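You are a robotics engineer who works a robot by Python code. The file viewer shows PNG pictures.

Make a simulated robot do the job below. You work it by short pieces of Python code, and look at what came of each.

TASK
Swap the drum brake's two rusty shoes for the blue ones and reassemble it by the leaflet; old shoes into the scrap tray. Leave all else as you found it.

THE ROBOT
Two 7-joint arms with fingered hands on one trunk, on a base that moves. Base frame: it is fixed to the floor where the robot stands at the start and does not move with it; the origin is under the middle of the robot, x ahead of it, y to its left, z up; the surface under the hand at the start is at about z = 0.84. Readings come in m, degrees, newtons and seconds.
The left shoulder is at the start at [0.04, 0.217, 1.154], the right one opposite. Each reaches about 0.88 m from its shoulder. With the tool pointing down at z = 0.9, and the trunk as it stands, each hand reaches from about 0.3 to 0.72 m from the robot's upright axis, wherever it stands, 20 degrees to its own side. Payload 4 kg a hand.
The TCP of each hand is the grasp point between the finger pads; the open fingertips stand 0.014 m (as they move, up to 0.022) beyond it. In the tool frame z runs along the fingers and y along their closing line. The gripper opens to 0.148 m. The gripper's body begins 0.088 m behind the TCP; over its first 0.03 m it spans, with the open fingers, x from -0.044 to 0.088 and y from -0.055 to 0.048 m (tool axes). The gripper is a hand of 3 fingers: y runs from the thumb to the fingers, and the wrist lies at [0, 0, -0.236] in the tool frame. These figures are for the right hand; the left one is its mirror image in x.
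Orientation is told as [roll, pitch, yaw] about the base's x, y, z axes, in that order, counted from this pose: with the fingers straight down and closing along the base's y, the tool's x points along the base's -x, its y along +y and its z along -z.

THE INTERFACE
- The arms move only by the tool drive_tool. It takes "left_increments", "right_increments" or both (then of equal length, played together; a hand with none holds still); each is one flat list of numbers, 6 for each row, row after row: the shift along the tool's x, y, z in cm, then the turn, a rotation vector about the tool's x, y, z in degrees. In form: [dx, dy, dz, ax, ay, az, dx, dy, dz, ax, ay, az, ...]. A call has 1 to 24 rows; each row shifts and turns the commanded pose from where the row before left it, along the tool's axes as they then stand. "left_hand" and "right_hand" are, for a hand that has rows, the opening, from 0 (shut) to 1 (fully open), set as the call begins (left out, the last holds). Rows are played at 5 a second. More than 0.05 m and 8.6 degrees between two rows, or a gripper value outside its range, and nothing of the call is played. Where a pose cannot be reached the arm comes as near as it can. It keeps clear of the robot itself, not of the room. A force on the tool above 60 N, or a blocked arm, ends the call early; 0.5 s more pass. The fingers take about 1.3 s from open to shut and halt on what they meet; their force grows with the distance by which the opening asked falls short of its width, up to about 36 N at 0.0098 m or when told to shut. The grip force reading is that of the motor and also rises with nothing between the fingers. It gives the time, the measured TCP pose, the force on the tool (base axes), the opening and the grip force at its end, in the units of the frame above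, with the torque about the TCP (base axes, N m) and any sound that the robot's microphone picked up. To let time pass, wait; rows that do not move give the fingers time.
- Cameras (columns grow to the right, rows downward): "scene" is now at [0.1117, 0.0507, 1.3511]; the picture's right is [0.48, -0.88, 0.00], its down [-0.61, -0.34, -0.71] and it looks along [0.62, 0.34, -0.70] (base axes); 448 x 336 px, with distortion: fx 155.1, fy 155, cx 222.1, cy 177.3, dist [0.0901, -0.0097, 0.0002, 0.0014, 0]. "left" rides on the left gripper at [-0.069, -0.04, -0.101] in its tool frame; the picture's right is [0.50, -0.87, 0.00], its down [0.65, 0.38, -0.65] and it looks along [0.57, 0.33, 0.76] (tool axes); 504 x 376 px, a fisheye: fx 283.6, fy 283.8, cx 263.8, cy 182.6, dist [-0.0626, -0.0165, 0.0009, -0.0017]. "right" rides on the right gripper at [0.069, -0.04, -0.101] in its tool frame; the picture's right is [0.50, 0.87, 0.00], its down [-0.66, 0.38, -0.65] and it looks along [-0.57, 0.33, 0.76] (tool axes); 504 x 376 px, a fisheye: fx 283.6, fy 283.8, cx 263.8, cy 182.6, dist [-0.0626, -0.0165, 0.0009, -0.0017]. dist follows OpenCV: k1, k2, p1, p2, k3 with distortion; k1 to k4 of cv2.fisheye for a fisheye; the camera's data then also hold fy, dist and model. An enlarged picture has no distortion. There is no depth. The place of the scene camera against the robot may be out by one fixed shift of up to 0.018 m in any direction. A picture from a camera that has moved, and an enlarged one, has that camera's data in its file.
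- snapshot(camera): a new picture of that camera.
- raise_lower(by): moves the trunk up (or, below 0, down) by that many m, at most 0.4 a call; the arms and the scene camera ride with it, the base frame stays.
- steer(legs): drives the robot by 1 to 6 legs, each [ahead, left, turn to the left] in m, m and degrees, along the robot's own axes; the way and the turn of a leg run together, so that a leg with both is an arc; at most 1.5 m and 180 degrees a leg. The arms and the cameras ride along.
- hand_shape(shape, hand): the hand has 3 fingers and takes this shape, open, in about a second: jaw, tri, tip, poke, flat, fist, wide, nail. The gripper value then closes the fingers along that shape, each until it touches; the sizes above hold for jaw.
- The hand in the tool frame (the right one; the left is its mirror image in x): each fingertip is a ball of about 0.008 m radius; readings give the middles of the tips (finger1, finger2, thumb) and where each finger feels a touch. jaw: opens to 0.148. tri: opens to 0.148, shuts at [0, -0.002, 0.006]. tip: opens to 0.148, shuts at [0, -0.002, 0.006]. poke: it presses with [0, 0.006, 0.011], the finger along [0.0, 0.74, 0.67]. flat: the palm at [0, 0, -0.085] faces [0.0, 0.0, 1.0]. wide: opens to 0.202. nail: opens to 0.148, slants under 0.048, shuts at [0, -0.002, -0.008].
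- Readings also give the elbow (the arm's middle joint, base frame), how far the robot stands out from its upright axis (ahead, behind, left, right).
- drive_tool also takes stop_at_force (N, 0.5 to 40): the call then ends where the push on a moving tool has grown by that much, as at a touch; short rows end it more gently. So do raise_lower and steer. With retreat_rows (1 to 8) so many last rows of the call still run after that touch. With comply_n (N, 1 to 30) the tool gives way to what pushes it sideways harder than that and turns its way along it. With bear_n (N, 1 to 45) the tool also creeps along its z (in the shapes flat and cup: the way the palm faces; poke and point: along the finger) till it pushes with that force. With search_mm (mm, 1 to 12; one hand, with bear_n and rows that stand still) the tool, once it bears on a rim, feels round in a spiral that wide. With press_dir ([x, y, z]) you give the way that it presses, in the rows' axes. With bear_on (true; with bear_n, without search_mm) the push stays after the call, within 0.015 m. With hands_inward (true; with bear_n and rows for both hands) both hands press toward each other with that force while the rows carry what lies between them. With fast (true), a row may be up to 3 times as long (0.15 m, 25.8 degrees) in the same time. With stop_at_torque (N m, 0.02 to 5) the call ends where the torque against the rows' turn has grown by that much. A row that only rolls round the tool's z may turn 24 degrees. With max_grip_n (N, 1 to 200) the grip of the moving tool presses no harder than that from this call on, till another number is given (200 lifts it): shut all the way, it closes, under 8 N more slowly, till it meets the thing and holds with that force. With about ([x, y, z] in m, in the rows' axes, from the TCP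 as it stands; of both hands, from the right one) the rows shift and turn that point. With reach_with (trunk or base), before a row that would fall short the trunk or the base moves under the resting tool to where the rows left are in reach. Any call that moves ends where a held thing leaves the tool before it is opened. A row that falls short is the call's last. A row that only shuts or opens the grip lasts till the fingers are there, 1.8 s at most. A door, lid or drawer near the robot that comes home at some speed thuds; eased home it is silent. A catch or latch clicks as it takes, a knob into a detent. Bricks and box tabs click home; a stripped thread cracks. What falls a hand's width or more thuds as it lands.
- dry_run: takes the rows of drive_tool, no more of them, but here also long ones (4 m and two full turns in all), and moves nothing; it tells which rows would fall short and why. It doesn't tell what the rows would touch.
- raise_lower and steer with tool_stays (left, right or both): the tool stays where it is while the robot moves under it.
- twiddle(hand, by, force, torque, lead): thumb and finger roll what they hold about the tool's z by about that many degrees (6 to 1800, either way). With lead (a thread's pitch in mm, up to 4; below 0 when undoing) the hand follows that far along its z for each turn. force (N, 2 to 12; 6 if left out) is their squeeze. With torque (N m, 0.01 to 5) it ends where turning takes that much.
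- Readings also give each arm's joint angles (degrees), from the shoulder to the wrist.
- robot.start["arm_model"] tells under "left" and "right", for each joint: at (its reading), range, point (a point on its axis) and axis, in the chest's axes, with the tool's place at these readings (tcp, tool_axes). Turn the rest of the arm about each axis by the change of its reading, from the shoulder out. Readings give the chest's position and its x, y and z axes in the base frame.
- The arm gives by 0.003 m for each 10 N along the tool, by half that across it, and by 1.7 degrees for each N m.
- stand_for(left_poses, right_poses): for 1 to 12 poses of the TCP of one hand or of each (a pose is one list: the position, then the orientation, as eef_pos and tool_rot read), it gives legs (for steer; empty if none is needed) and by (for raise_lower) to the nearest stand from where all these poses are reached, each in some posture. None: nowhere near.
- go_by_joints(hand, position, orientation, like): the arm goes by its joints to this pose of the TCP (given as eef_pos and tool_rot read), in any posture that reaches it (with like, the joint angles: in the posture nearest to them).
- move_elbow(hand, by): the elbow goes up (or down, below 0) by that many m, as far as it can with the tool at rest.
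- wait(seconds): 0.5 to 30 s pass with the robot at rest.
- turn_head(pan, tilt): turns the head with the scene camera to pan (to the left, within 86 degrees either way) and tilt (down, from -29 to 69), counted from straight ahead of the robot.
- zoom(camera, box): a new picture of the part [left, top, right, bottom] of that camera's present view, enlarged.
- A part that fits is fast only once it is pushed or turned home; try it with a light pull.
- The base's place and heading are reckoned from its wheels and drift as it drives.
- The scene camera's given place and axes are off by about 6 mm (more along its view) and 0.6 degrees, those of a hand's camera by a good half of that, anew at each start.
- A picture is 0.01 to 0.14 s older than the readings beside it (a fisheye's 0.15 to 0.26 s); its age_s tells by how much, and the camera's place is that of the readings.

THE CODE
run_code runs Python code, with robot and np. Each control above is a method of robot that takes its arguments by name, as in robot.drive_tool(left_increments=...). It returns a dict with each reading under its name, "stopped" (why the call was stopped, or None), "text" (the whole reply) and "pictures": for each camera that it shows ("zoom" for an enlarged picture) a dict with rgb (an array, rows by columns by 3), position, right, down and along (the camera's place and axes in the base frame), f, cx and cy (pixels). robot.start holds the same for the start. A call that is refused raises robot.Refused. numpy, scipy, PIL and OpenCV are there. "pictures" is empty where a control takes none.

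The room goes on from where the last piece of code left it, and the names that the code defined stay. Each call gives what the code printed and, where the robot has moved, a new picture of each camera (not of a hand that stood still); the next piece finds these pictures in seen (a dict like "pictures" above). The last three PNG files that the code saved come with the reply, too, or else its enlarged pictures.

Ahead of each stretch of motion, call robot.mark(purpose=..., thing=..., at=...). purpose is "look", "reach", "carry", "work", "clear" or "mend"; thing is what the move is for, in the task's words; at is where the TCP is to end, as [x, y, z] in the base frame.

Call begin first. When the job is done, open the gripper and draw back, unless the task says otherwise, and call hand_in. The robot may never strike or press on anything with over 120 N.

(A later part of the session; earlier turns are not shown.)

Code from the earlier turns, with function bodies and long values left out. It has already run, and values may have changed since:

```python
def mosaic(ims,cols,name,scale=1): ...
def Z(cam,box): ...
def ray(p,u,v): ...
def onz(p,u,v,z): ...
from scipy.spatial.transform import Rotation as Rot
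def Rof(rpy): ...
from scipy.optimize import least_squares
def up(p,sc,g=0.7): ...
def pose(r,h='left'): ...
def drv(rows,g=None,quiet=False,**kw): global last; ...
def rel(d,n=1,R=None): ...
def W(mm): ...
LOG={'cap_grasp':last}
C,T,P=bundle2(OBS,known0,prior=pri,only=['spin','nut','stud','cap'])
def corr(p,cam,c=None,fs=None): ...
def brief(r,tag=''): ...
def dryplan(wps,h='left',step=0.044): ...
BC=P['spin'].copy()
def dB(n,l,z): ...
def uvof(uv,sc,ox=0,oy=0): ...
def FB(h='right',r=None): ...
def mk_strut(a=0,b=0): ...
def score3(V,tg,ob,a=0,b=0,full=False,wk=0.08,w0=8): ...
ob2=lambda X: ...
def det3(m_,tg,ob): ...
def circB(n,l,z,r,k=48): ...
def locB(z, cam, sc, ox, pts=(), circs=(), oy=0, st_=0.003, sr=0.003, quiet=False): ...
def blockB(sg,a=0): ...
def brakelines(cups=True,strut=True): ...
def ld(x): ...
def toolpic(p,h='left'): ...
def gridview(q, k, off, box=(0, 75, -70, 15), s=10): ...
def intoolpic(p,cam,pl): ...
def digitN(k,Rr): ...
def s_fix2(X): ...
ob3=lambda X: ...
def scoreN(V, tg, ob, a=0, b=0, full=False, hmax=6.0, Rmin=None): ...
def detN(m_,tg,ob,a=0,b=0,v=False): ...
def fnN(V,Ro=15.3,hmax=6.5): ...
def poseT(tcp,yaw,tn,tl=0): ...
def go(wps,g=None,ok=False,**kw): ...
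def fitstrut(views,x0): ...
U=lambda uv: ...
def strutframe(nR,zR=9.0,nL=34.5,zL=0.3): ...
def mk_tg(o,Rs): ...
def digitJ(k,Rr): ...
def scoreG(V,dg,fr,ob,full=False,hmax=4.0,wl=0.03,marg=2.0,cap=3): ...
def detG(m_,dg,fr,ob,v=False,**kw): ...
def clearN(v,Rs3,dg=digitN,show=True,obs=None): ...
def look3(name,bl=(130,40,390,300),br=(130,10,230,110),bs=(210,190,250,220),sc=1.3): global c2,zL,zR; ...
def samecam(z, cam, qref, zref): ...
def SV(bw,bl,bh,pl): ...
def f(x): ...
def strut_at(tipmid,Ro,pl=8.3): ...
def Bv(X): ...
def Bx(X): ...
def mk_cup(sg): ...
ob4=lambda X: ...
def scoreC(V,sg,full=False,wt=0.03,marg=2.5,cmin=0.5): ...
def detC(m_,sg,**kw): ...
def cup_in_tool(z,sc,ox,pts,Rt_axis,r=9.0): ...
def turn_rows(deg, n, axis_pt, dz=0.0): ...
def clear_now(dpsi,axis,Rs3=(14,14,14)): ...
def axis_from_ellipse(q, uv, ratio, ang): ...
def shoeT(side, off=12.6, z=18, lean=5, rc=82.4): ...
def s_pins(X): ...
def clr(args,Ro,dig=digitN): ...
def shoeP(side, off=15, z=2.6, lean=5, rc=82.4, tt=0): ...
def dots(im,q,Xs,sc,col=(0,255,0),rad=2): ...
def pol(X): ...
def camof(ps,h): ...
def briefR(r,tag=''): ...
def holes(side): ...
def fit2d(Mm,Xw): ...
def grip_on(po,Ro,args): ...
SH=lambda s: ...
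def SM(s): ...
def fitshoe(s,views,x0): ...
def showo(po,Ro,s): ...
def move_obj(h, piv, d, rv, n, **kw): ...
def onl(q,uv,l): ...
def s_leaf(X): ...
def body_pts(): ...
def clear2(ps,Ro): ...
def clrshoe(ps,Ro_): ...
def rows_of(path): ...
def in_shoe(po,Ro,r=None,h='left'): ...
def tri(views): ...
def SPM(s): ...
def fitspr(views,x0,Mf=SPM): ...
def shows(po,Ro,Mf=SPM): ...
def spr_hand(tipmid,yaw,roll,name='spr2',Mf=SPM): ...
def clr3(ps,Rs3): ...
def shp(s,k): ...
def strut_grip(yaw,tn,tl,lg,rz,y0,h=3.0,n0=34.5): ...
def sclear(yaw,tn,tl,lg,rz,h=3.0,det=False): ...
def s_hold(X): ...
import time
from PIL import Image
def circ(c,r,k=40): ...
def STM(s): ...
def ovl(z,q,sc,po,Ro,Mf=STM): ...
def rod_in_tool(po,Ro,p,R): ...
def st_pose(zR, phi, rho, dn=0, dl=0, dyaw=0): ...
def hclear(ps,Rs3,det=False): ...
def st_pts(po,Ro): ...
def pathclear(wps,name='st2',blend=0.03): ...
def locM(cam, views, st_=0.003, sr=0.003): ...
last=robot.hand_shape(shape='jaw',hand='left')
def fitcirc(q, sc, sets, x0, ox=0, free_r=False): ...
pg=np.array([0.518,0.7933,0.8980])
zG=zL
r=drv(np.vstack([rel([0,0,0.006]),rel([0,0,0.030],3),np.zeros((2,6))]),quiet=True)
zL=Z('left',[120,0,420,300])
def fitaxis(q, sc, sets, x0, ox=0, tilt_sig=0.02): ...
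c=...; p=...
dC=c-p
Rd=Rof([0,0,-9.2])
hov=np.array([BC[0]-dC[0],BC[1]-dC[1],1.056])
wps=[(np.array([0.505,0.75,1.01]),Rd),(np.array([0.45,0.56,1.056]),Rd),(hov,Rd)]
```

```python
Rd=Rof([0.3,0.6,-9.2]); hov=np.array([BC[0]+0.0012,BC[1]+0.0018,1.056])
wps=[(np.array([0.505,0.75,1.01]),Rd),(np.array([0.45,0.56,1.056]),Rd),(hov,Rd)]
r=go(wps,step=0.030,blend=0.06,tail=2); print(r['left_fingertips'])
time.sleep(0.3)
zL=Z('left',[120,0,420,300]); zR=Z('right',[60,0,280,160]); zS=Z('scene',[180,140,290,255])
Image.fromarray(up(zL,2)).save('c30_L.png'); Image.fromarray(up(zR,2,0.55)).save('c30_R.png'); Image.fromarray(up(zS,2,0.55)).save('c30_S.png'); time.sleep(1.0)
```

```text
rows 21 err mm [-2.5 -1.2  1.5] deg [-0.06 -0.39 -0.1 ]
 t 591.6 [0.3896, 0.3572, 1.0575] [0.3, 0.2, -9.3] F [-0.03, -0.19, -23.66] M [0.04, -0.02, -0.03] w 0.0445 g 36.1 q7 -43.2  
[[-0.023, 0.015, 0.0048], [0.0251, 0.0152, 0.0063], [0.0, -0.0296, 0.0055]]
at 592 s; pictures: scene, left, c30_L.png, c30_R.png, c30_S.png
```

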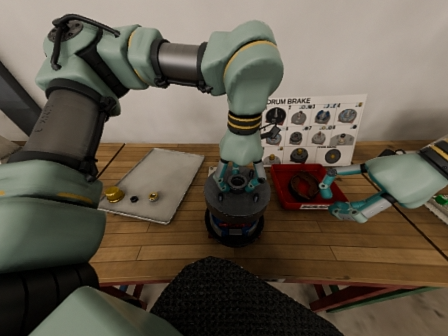

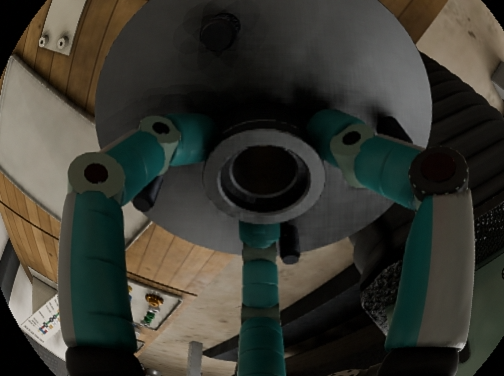

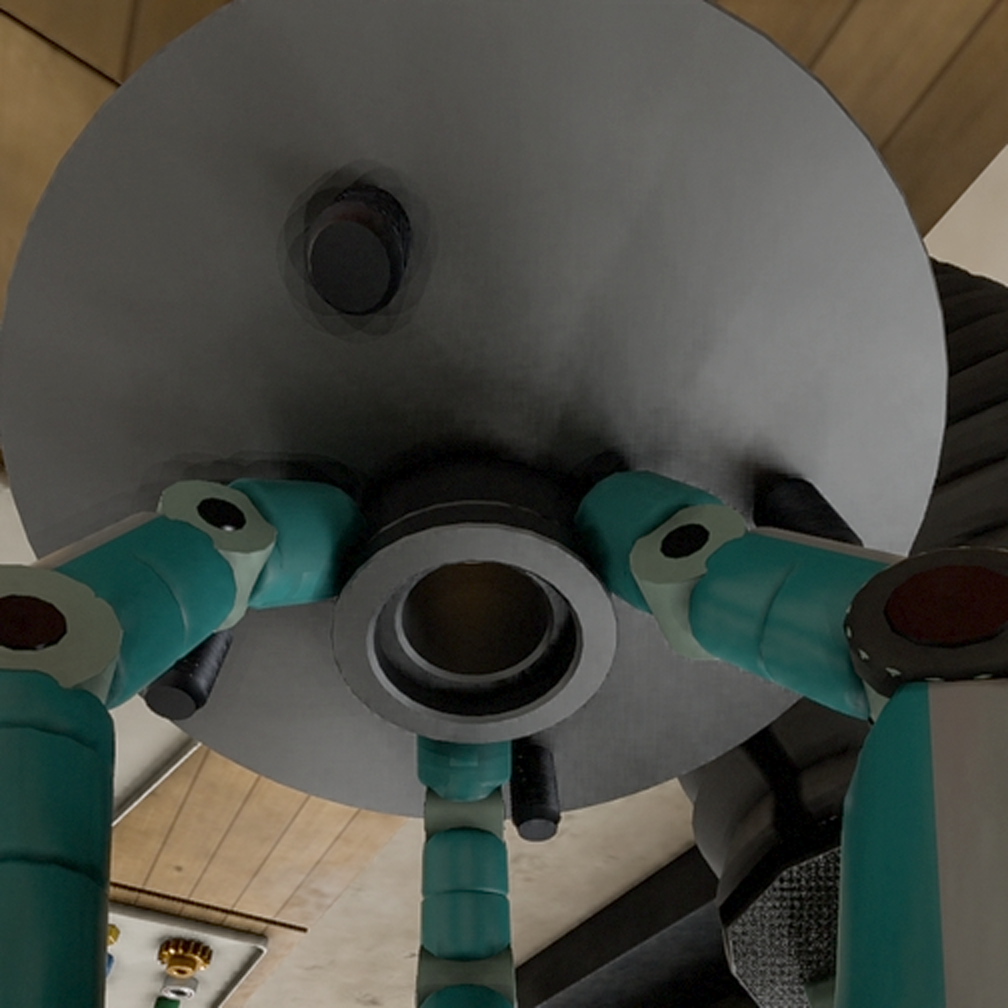

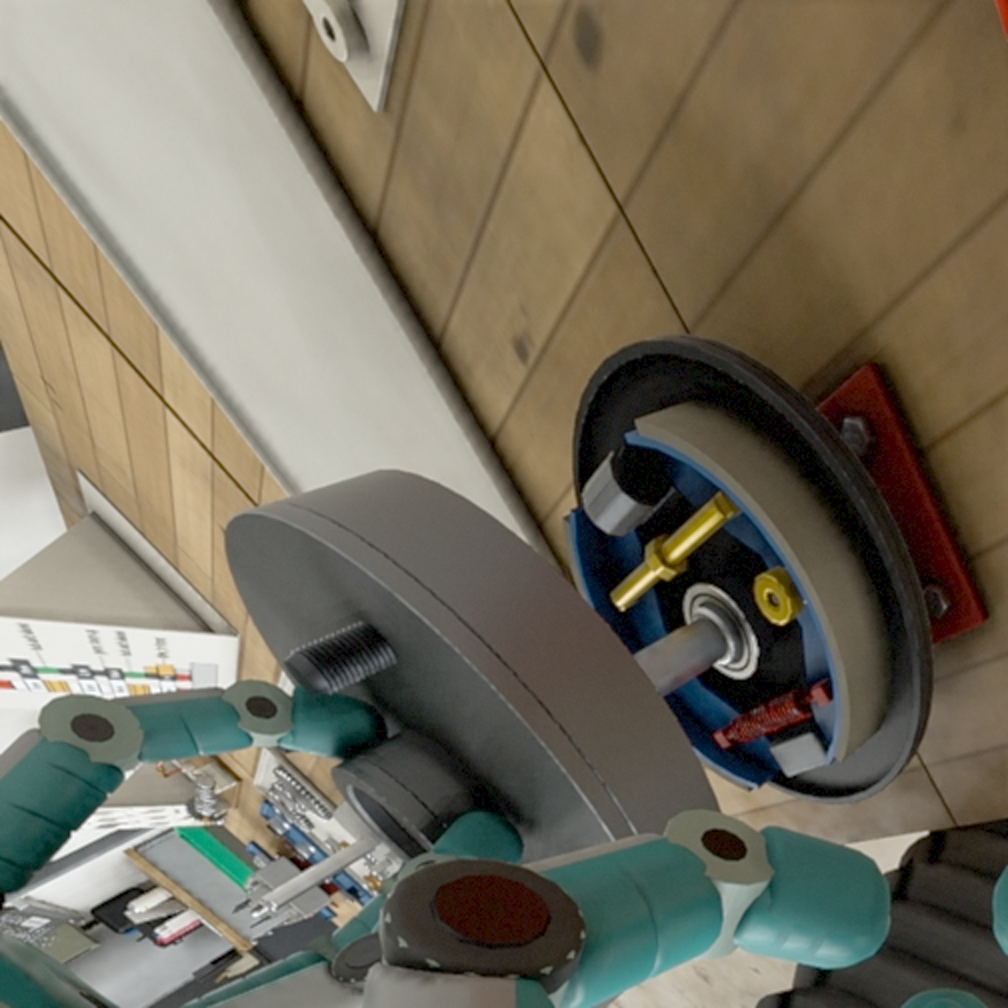

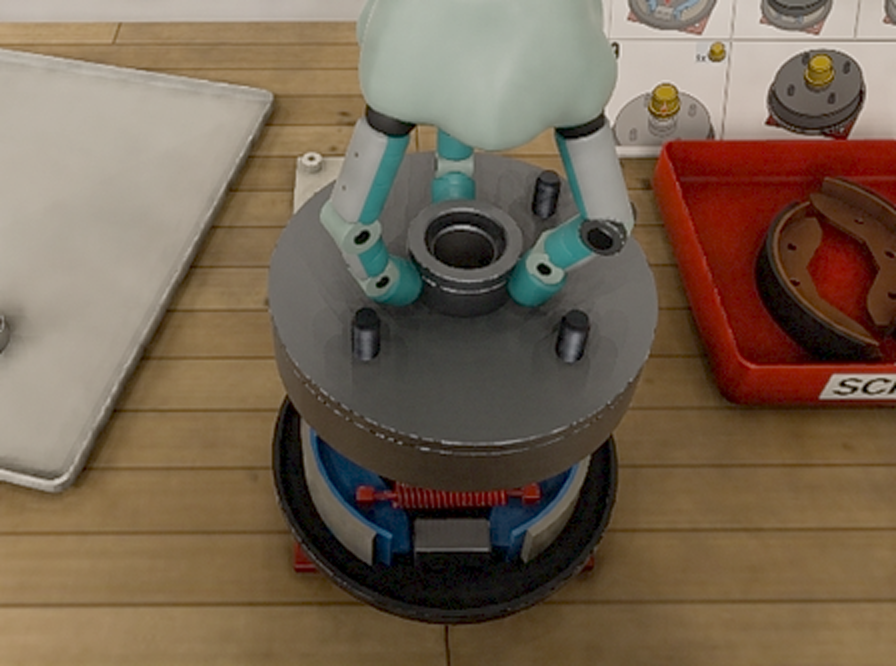

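```python
tgt=np.array([BC[0]+0.0012,BC[1]+0.0018,0.9835])
r=go([(np.array([tgt[0],tgt[1],1.035]),Rd),(tgt,Rd)],step=0.018,tail=2); print(r['left_fingertips'])
time.sleep(0.3)
zL=Z('left',[120,0,420,300]); zh=Z('left',[195,105,335,245]); zR=Z('right',[110,0,280,140]); zS=Z('scene',[190,160,280,255])
mosaic([up(zL,1.6),up(zh,1.6,0.55)],2,'c31_L.png'); Image.fromarray(up(zR,2,0.55)).save('c31_R.png'); Image.fromarray(up(zS,2,0.55)).save('c31_S.png'); time.sleep(1.0)
```

```text
rows 8 err mm [-0.  -0.1 -2.4] deg [-0.15  0.33  0.  ]
 t 593.9 [0.3921, 0.3583, 0.9811] [0.1, 0.9, -9.2] F [-0.23, 0.04, -23.95] M [0.04, -0.04, -0.02] w 0.0445 g 36.6 q7 -37.2  
[[-0.023, 0.015, 0.0048], [0.0251, 0.0152, 0.0063], [0.0, -0.0296, 0.0055]]
at 594 s; pictures: scene, left, c31_L.png, c31_R.png, c31_S.png
```

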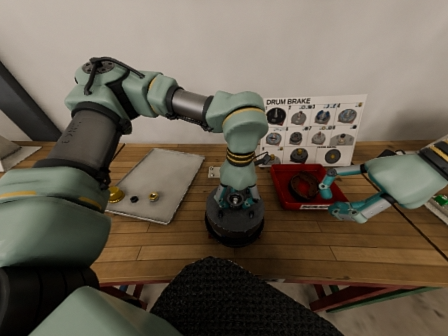

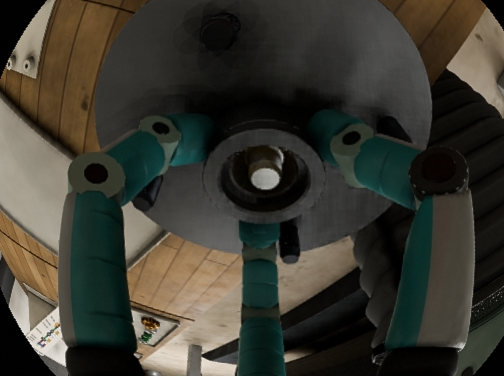

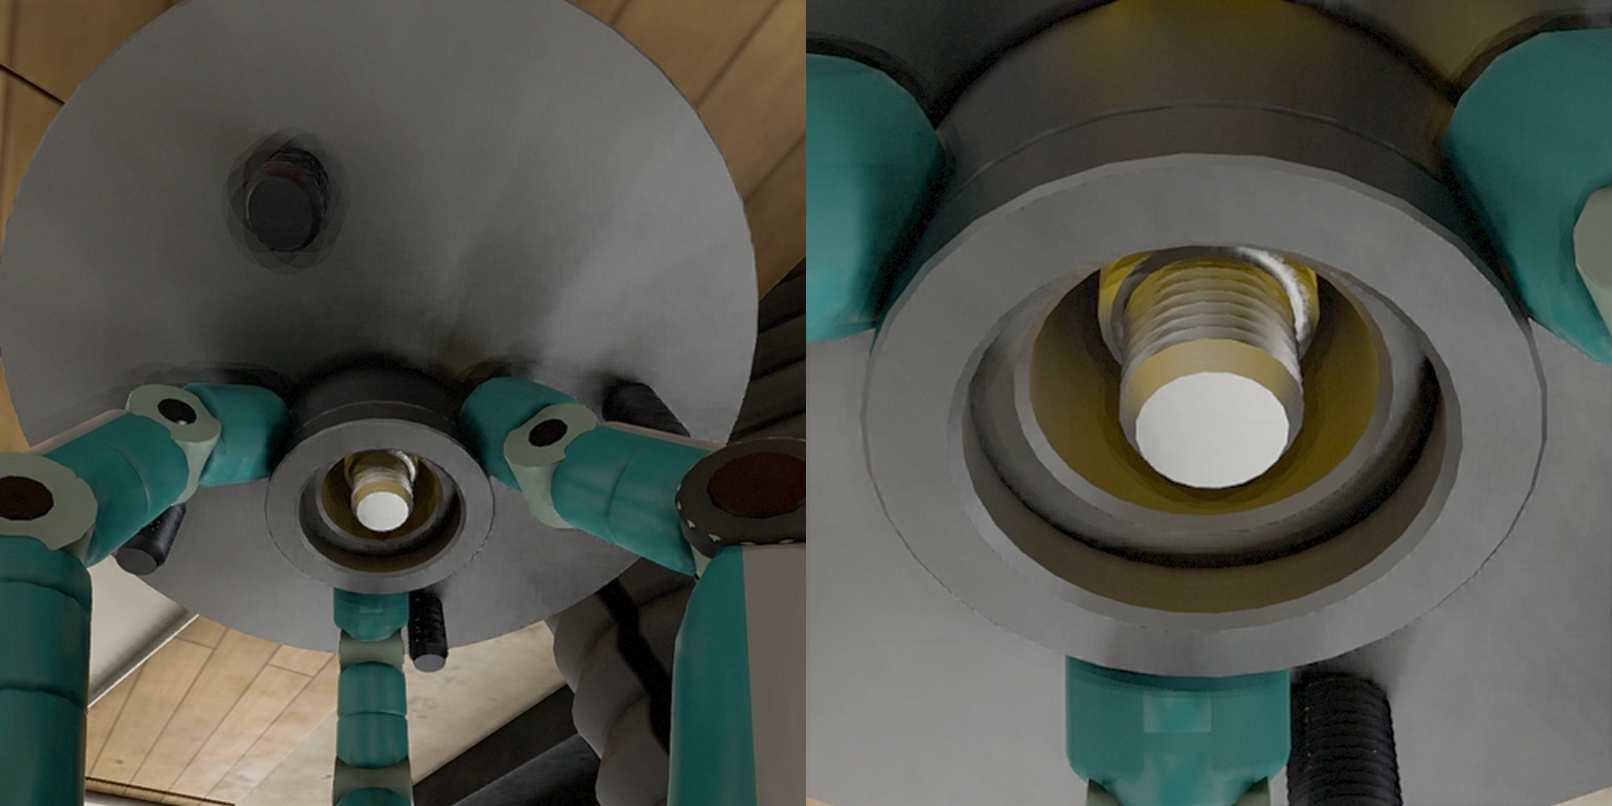

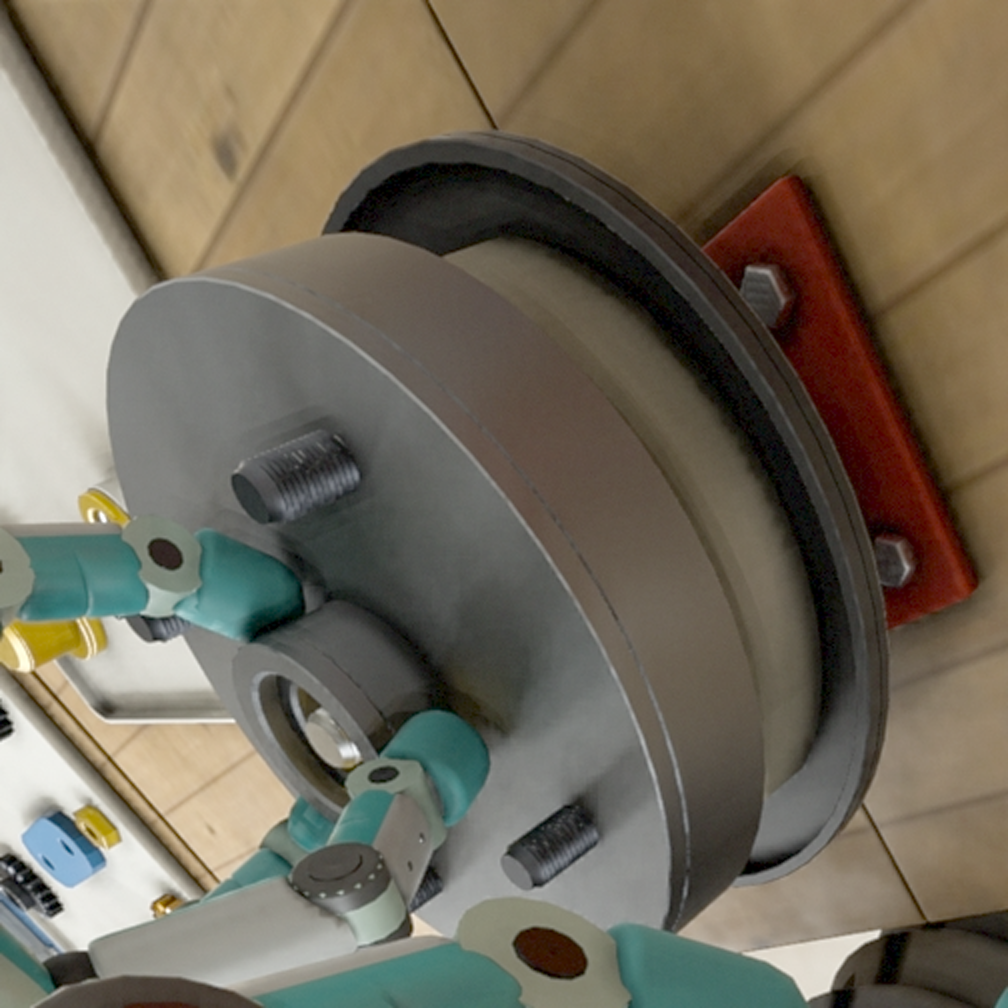

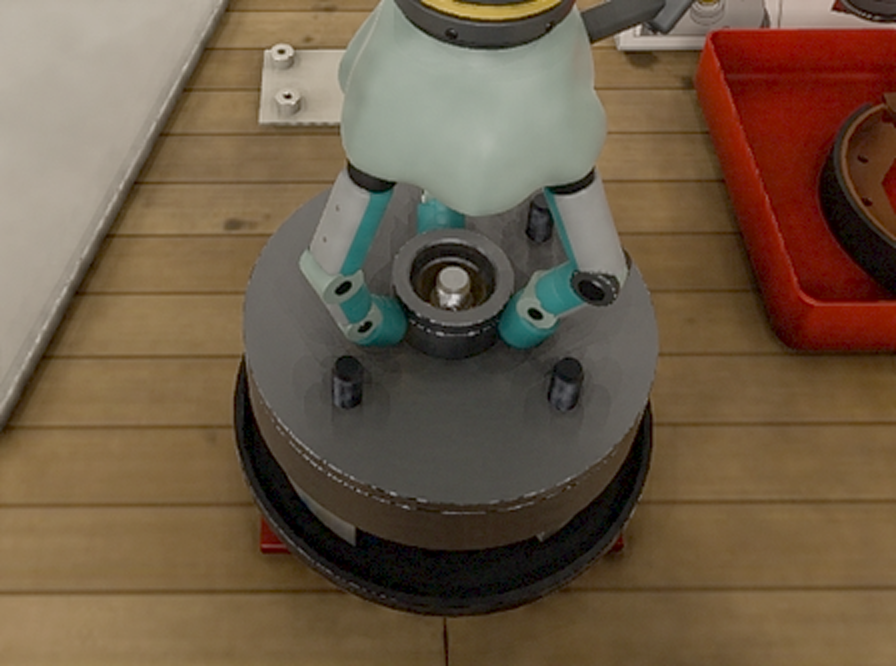

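```python
qh=corr(zh,'left'); p,R=pose(last)
c,tl_,rs=fitaxis(qh,1.6,[(25,-0.7,[(863,400),(1546,400),(1230,152),(1204,677),(937,588),(1478,585),(990,207),(1430,207)]),(18.5,0,[(948,430),(1462,440),(1204,632)])],p+[0,0,0.005],ox=806); print(c.round(4),tl_,rs)
sp=onz(qh,*uvof((1212,428),1.6,806),0.985); print('spindle',sp.round(4),'drum-spindle',((c-sp)*1000).round(1))
print([np.hypot(*(onz(qh,*uvof(uv,1.6,806),0.985)-sp)[:2])*1000 for uv in [(1136,430),(1289,430),(1212,372),(1212,488)]])
qS=corr(zS,'scene'); qR=corr(zR,'right')
for q,a,b_ in ((qS,(453,271),(453,278)),):
    print('scene',((onz(q,*uvof(a,2),c[2])-onz(q,*uvof(b_,2),0.985))*1000).round(1))
```

```text
[0.3919 0.3564 0.9891] [0.05 0.77] [-0.3 -0.5 -0.1 -0.3  0.3  0.5  0.1  0.3  0.1 -0.1 -0.1]
spindle [0.3912 0.3563 0.985 ] drum-spindle [0.7 0.1 4.1]
[np.float64(5.672683645674205), np.float64(5.760699719470799), np.float64(5.351315841722944), np.float64(6.12490237082244)]
scene [0.3 0.4 4.1]
at 594 s; pictures: none, as the robot has not moved
```

```python
r=drv(np.vstack([rel([-0.0004,-0.0001,-0.004]),rel([0,0,-0.030],8),np.zeros((2,6))]),quiet=True,stop_at_force=12); brief(r); print(r['text'][:400])
time.sleep(0.3)
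zL=Z('left',[120,0,420,300]); zh=Z('left',[195,105,335,245]); zR=Z('right',[110,0,280,140]); zS=Z('scene',[190,160,280,255])
mosaic([up(zL,1.6),up(zh,1.6,0.55)],2,'c32_L.png'); Image.fromarray(up(zR,2,0.55)).save('c32_R.png'); time.sleep(1.0)
```

```text
t 596.9 [0.3926, 0.3582, 0.9521] [0.0, 0.6, -9.2] F [-0.86, -0.62, -14.19] M [-0.02, -0.06, 0.0] w 0.0447 g 36.1 q7 -35.1  
t: 596.9
left_eef_pos: [0.3926, 0.3582, 0.9521]
left_tool_rot: [0.0, 0.6, -9.2]
left_ft_force: [-0.8, 0.3, -14.0]
left_mean force: [-0.86, -0.62, -14.19]
left_moment: [-0.02, -0.06, 0.0]
left_width: 0.0447
left_gripper_force: 36.1
left_shape: jaw
left_fingertips: [[-0.023, 0.015, 0.0048], [0.0251, 0.0152, 0.0063], [0.0, -0.0296, 0.0055]]
left_touch: [[-0.02, 0.0126, 0.0051], [0.0213, 0.0125, 0.006
at 597 s; pictures: scene, left, c32_L.png, c32_R.png
```

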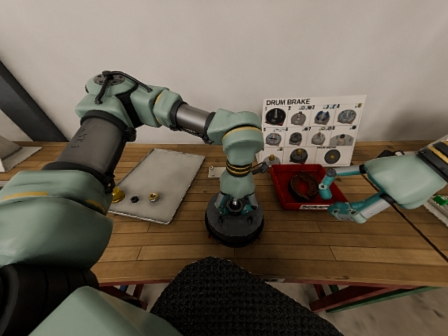

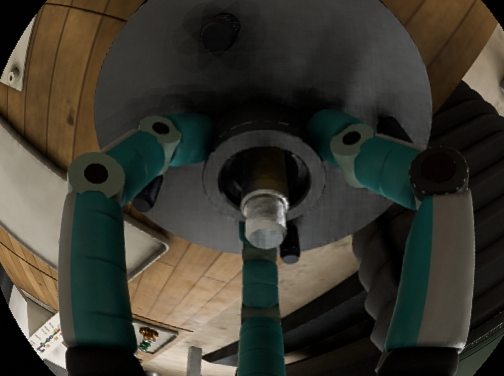

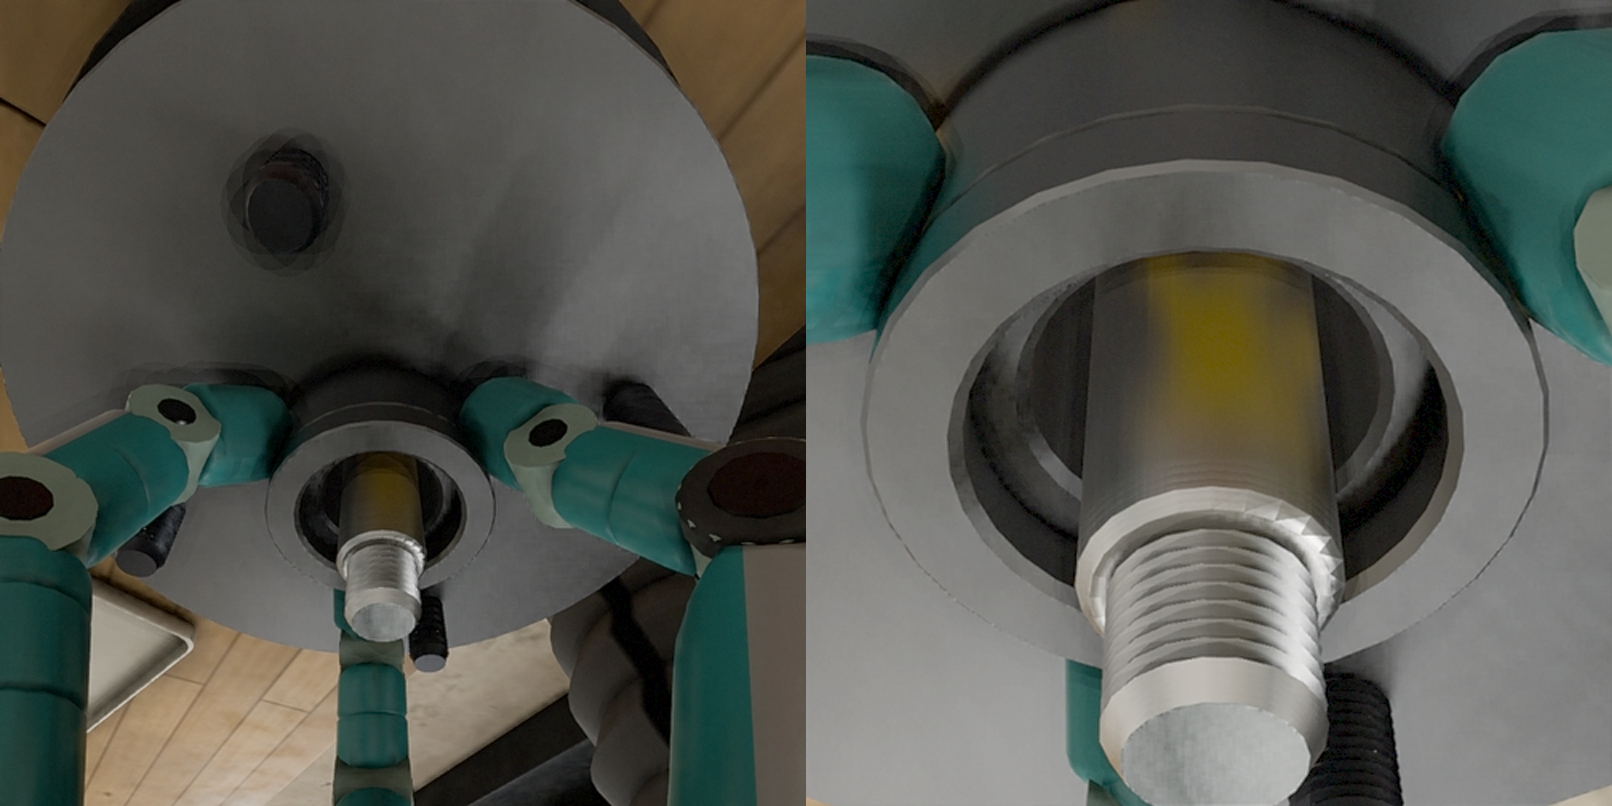

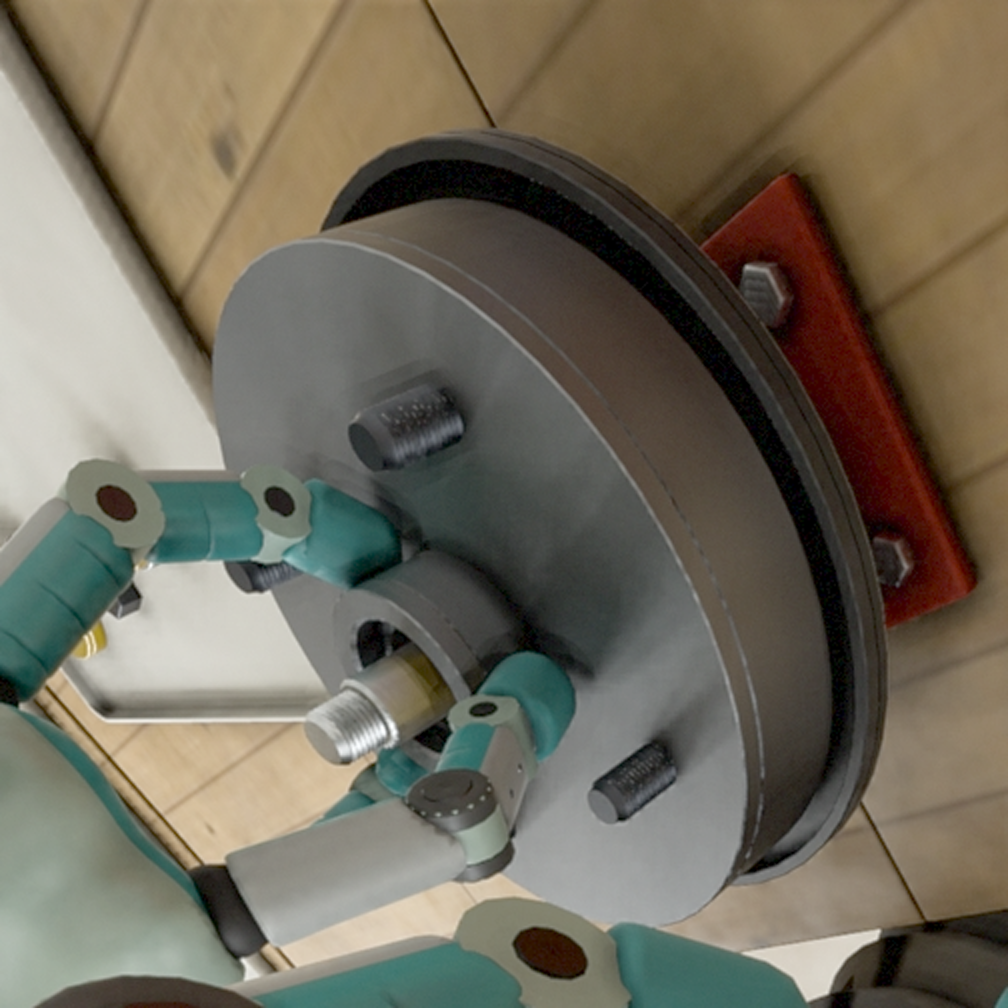

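```python
robot.mark(purpose='work',thing='drum',at=[BC[0],BC[1],0.951])
r=drv(np.vstack([rel([0,0,-0.007],3),np.zeros((2,6))]),quiet=True,stop_at_force=24); brief(r); print(r['left_fingertips'],r.get('left_touch'))
time.sleep(0.3)
zR=Z('right',[110,0,280,140]); zS=Z('scene',[190,160,280,255])
qR=corr(zR,'right'); qR['position']=qR['position']+dB(1.2,-3.6,1.9); im=up(zR,2,0.55).copy()
dots(im,qR,circB(0,0,84.3,6),2,rad=1); dots(im,qR,circB(0,0,33.3,87.5,120),2,rad=1); dots(im,qR,circB(0,0,56.3,25),2,rad=1)
for k in range(4): X=Bx(P['stud%d'%k]); dots(im,qR,circB(X[0],X[1],X[2],5.5,20),2,rad=1,col=(255,255,0))
Image.fromarray(im).save('c33_R.png'); time.sleep(1.0)
```

```text
t 598.1 [0.3905, 0.359, 0.951] [0.0, 0.5, -9.2] F [0.07, 0.33, 2.73] M [0.01, -0.08, 0.02] w 0.0449 g 36.2 q7 -35.1  
[[-0.023, 0.015, 0.0048], [0.0249, 0.015, 0.0055], [0.0, -0.0296, 0.0055]] [[-0.0203, 0.0121, 0.0056], [0.0212, 0.013, 0.0051], [0.0001, -0.0263, 0.0042]]
at 598 s; pictures: scene, c33_R.png
```

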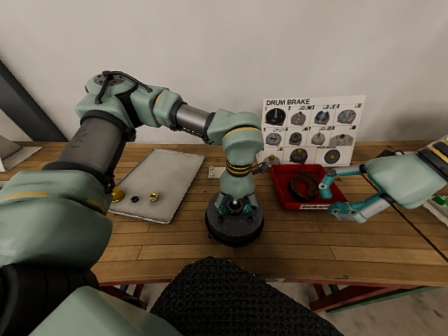

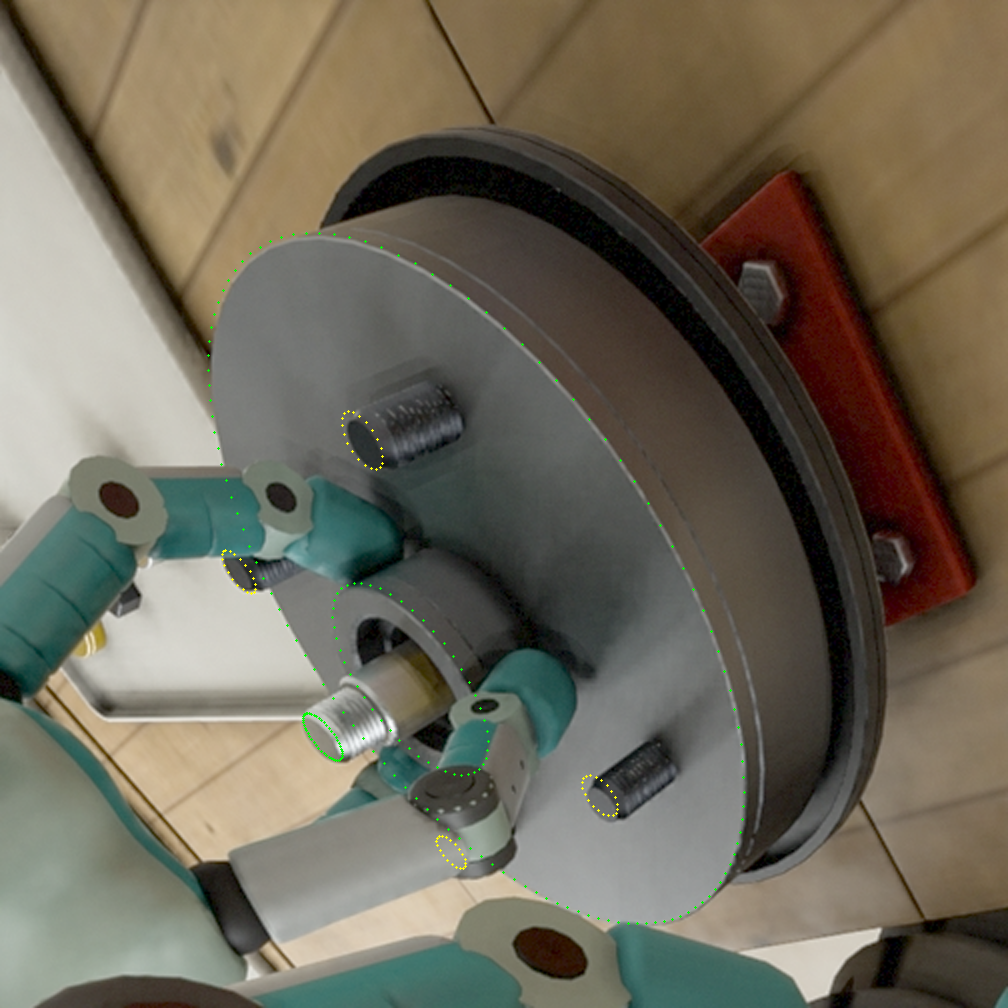

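```python
LOG['drum2_place']=last
robot.mark(purpose='clear',thing='drum',at=[BC[0],BC[1],1.02])
r=drv(np.vstack([rel([0,0,0.005]),rel([0,0,0.004]),rel([0,0,0.003])]),g=W(62),quiet=True); brief(r); print(r['left_fingertips'],r.get('left_touch'))
p,R=pose(last); Rb=Rof([0,0,0]); hovB=np.array([0.386,0.683,0.925])
wps=[(np.array([p[0],p[1],1.025]),R),(np.array([0.39,0.50,1.02]),Rb),(hovB,Rb)]
print(dryplan(wps+[(hovB-[0,0,0.07],Rb)]))
```

```text
t 599.5 [0.3918, 0.3581, 0.9543] [0.2, 1.0, -9.1] F [-0.1, -0.3, 0.3] M [-0.01, 0.03, -0.01] w 0.0628 g 0.2 q7 -35.4  
[[-0.0339, 0.0196, 0.006], [0.0348, 0.02, 0.0059], [0.0001, -0.0397, 0.0065]] None
('every row is in reach', 13)
at 599 s; pictures: scene, left
```

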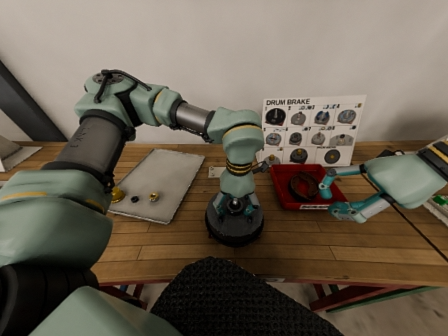

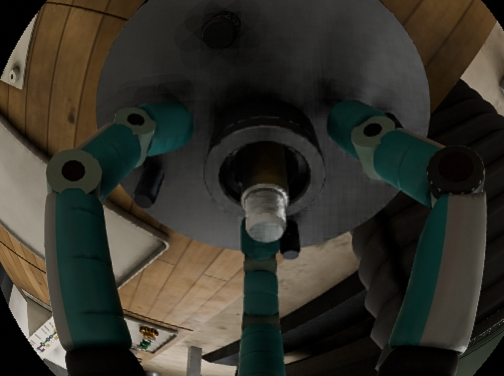

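```python
robot.mark(purpose='reach',thing='outer bearing and washer',at=[0.386,0.683,0.853])
r=go(wps,step=0.044,blend=0.025)
last=robot.hand_shape(shape='nail',hand='left'); brief(last); print(last['left_joint angles'])
time.sleep(0.3)
zh=Z('left',[215,55,315,155]); zR=Z('right',[110,0,280,140]); zS=Z('scene',[100,170,175,220])
Image.fromarray(up(zh,2,0.55)).save('c34_L.png'); Image.fromarray(up(zR,2,0.55)).save('c34_R.png'); Image.fromarray(up(zS,2,0.6)).save('c34_S.png'); time.sleep(1.0)
```

```text
rows 11 err mm [ 0.9 -0.3  0.6] deg [-0.2 -0.3 -0. ]
 t 602.9 [0.3869, 0.6827, 0.9256] [-0.2, -0.3, 0.0] F [-0.1, 0.7, -0.1] M [-0.01, 0.01, -0.02] w 0.0625 g 0.1 q7 -87.3  
 t 603.8 [0.3873, 0.6831, 0.9259] [-0.2, -0.3, 0.0] F [0.0, 0.7, 0.1] M [0.01, 0.02, -0.02] w 0.1391 g 0.0 q7 -87.4  
[111.5, 89.2, -109.9, 119.7, -124.9, 110.6, -87.4]
at 604 s; pictures: scene, left, c34_L.png, c34_R.png, c34_S.png
```

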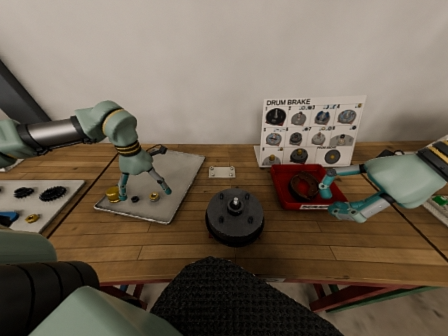

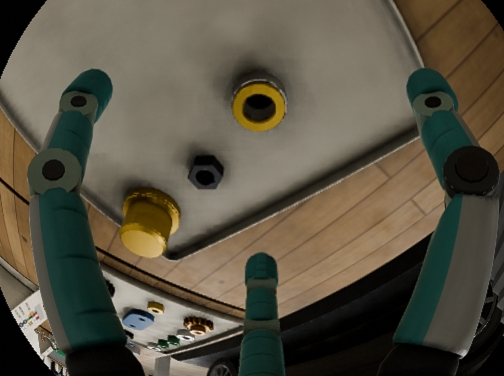

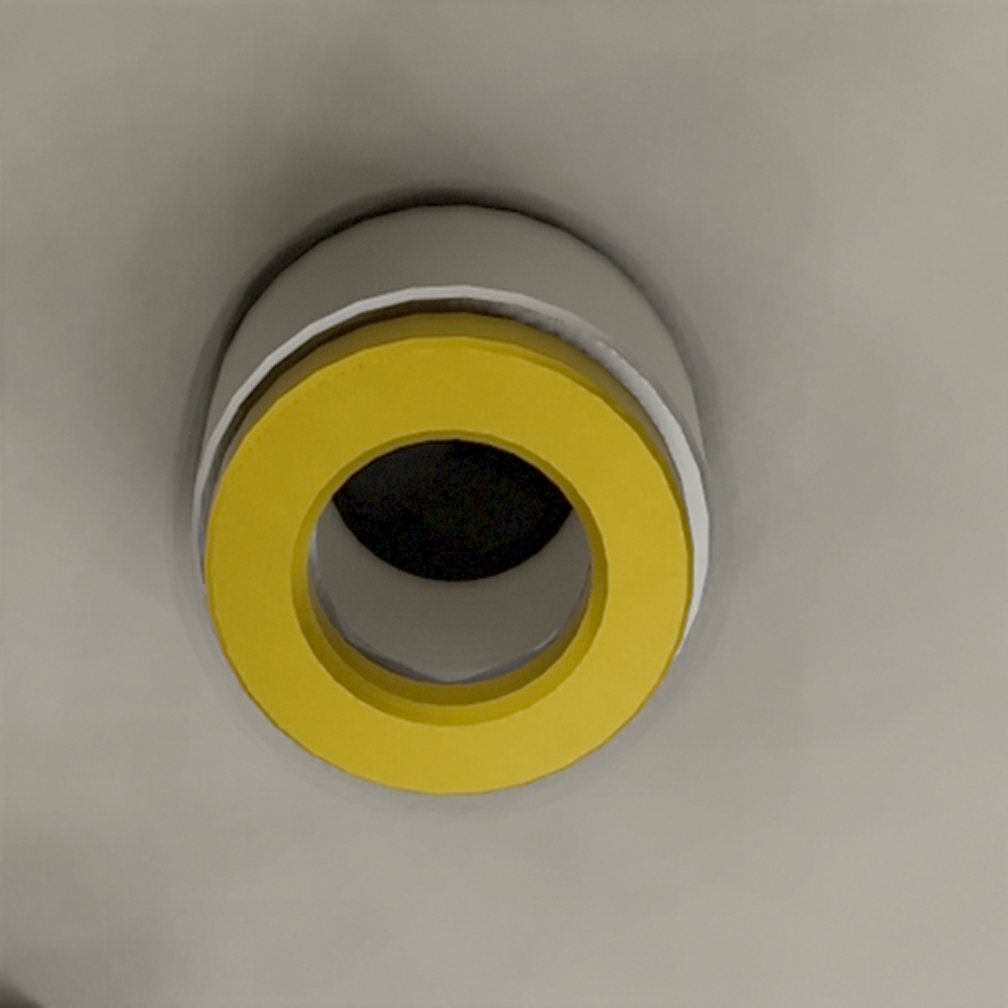

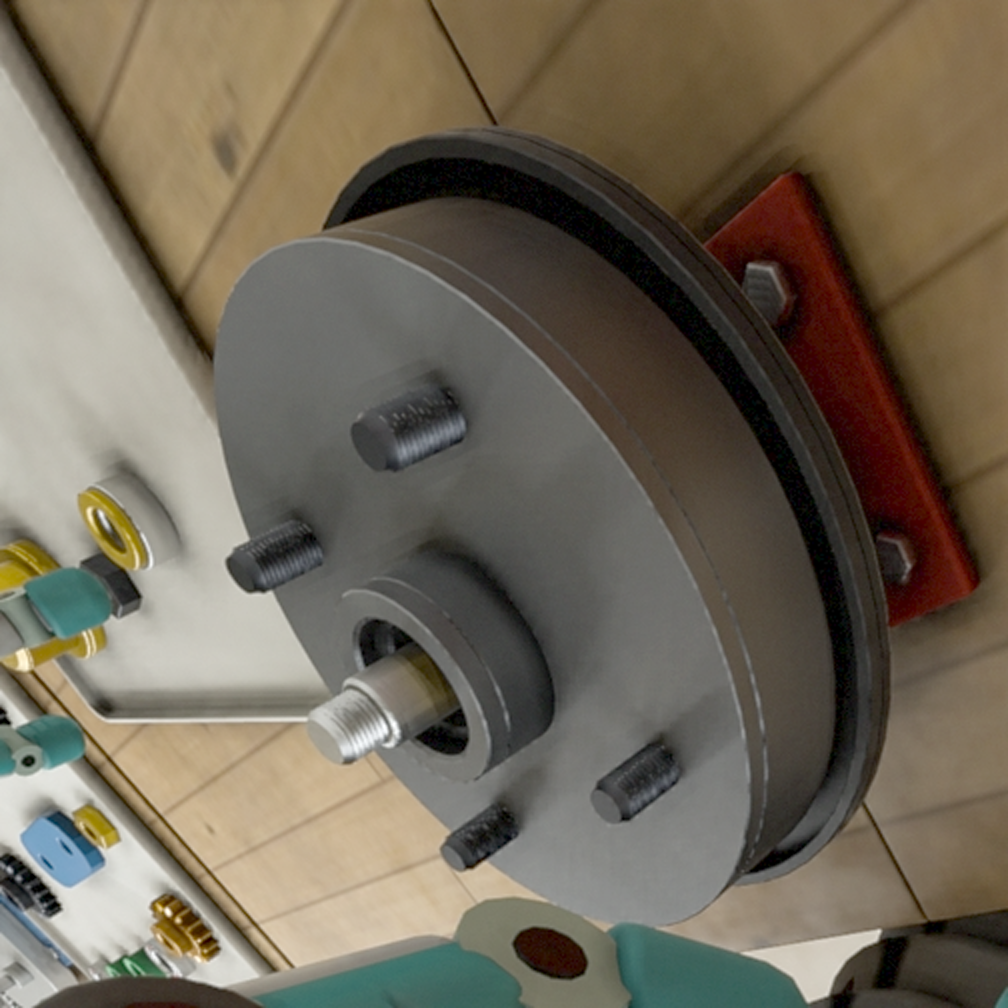

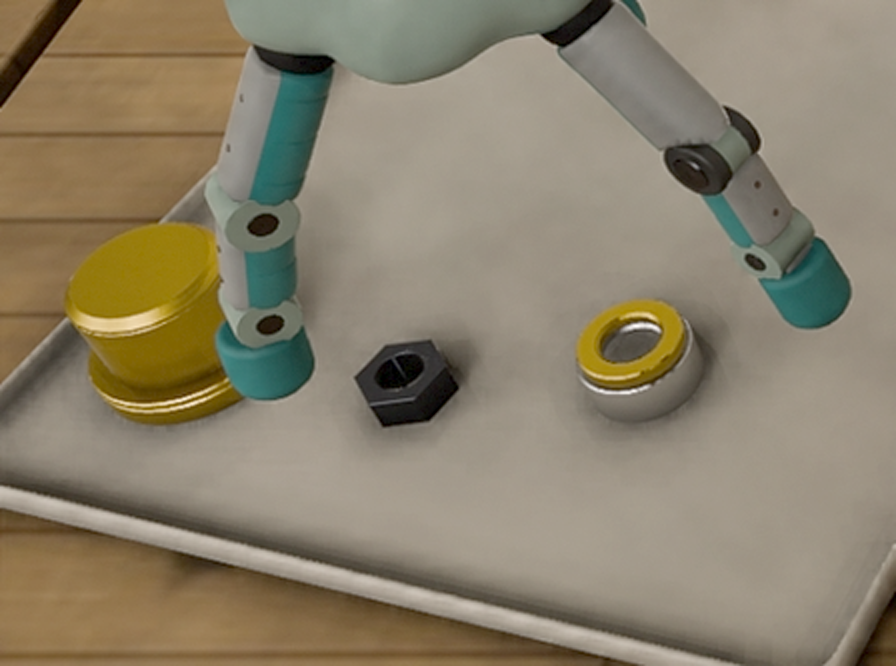

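```python
qh=corr(zh,'left')
c,rs=fitcirc(qh,2,[(16,0,[(205,565),(690,570),(450,336),(450,795)]),(17.3,-20,[(450,205)]),(17.3,-5.5,[(450,286),(195,520),(709,525)])],[0.386,0.683,0.862]); print(c.round(4),rs)
cw=np.mean([onz(qh,*uvof(uv,2),0.862) for uv in [(205,565),(690,570),(450,336),(450,795)]],0); print(cw.round(4))
```

```text
[0.3879 0.6839 0.8628] [ 0.  -0.2  0.1  0.1  0.2 -0.1 -0.2  0.1]
[0.388  0.6839 0.862 ]
at 604 s; pictures: none, as the robot has not moved
```

```python
pg=np.array([0.3879,0.6843,0.8520])
r=go([(pg+[0,0,0.020],Rb)],g=W(44),step=0.018,max_grip_n=200)
r=go([(pg,Rb)],n=3,stop_at_force=5,ok=True,tail=1); print(r['left_fingertips'],r.get('left_touch'))
time.sleep(0.3)
zh=Z('left',[195,95,335,235]); Image.fromarray(up(zh,2,0.55)).save('c35_L.png'); time.sleep(1.0)
```

```text
rows 5 err mm [-0.7  0.1 -1.7] deg [ 0.2 -0.  -0.1]
 t 605.5 [0.3872, 0.6844, 0.8703] [0.2, 0.0, -0.1] F [-0.4, -0.3, -0.8] M [-0.01, -0.02, 0.02] w 0.062 g 0.0 q7 -81.1  
  rows 4 err mm [ 1.  -1.2  0.6] deg [ 0.2 -0.  -0.1]
 t 607.1 [0.3889, 0.6831, 0.8526] [0.2, 0.0, -0.1] F [0.6, 0.7, 0.0] M [0.04, -0.01, 0.01] w 0.0464 g 0.0 q7 -78.8  
[[-0.0259, 0.0147, -0.0082], [0.0251, 0.0145, -0.008], [0.0002, -0.0318, -0.0084]] None
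at 607 s; pictures: scene, left, c35_L.png
```

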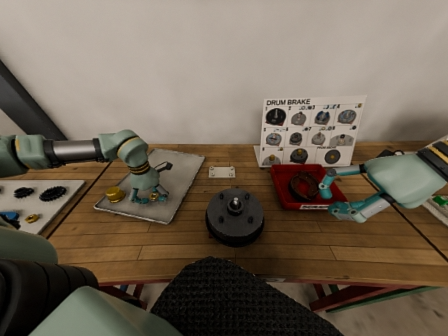

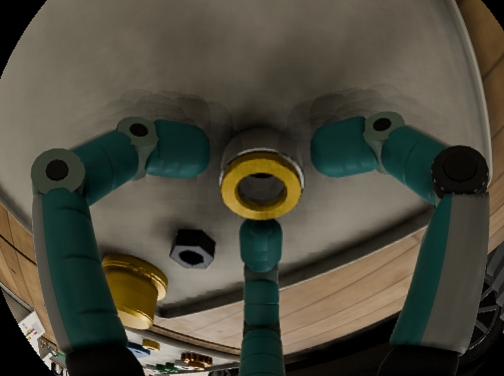

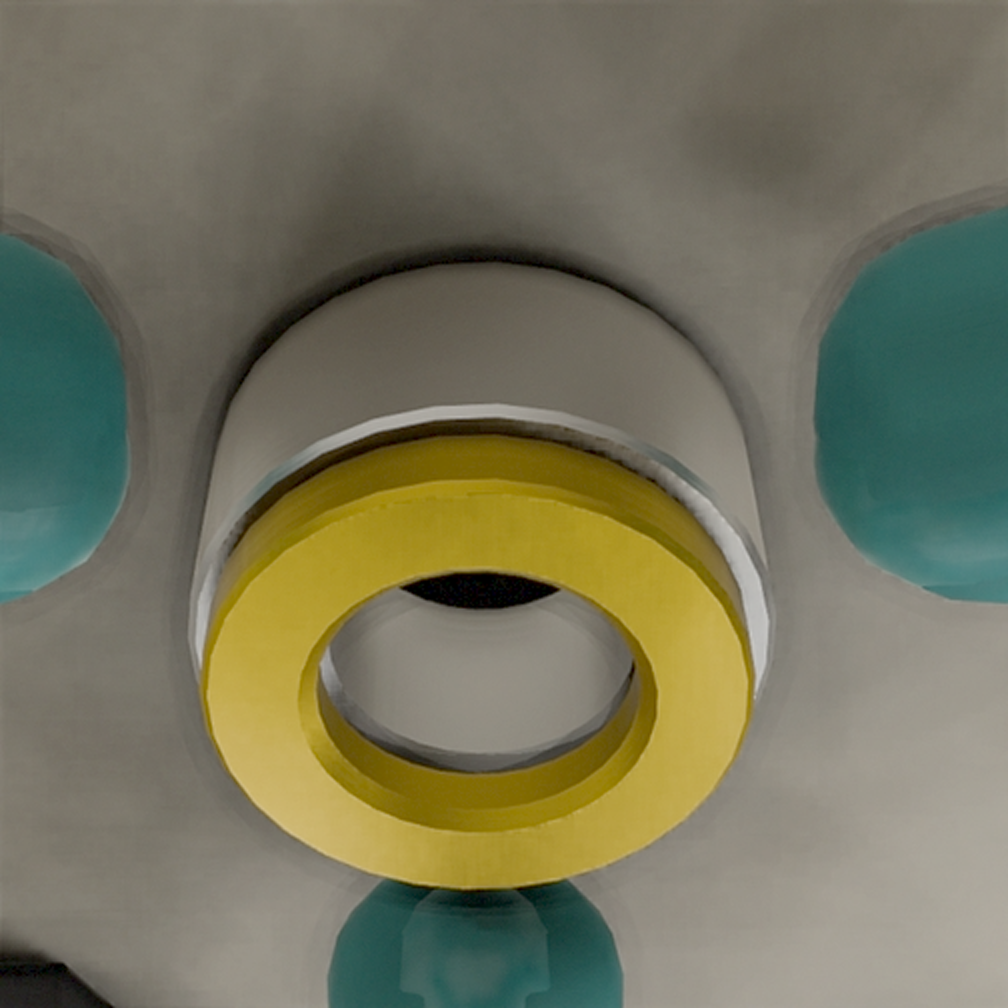

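```python
qh=corr(zh,'left'); p,R=pose(last)
c,rs=fitcirc(qh,2,[(16,-0.5,[(201,690),(754,690),(480,479),(478,889)]),(17.3,-20,[(480,261)]),(17.3,-5.5,[(480,404),(190,625),(774,620)])],[0.386,0.683,0.862]); print(c.round(4),((c-p)*1000).round(1),rs)
r=drv(np.zeros((2,6)),g=0,quiet=True,max_grip_n=12); brief(r); print(r['left_fingertips'],r.get('left_touch'))
LOG['bearing2_grasp']=last
robot.mark(purpose='carry',thing='outer bearing and washer',at=[BC[0],BC[1],0.961])
r=drv(np.vstack([rel([0,0,0.024],3),np.zeros((1,6))]),quiet=True); brief(r); print(r['left_fingertips'],r.get('left_touch'))
time.sleep(0.3)
zh=Z('left',[195,95,335,235]); Image.fromarray(up(zh,2,0.55)).save('c36_L.png'); time.sleep(1.0)
```

```text
[0.3875 0.6846 0.8637] [-1.4  1.5 11.1] [-0.  -0.3 -0.1  0.   0.3 -0.1 -0.1  0.1]
 t 608.4 [0.3889, 0.6836, 0.8525] [0.2, 0.0, -0.1] F [-0.33, 0.09, 0.13] M [-0.01, 0.01, -0.01] w 0.0303 g 11.9 q7 -78.9  
[[-0.019, 0.0095, -0.0087], [0.0197, 0.0102, -0.0093], [-0.0005, -0.0238, -0.0086]] [[-0.0152, 0.0065, -0.0068], [0.0153, 0.0073, -0.0077], [-0.0008, -0.0194, -0.0074]]
 t 609.5 [0.3888, 0.6844, 0.8763] [0.2, -0.1, -0.1] F [-0.4, 0.4, -0.4] M [0.0, 0.0, 0.0] w 0.0306 g 12.6 q7 -81.7  
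[[-0.0193, 0.0118, -0.0094], [0.0189, 0.011, -0.009], [-0.0005, -0.0238, -0.0086]] [[-0.0157, 0.0074, -0.0068], [0.0151, 0.0072, -0.0065], [-0.0008, -0.0194, -0.0066]]
at 609 s; pictures: scene, left, c36_L.png
```

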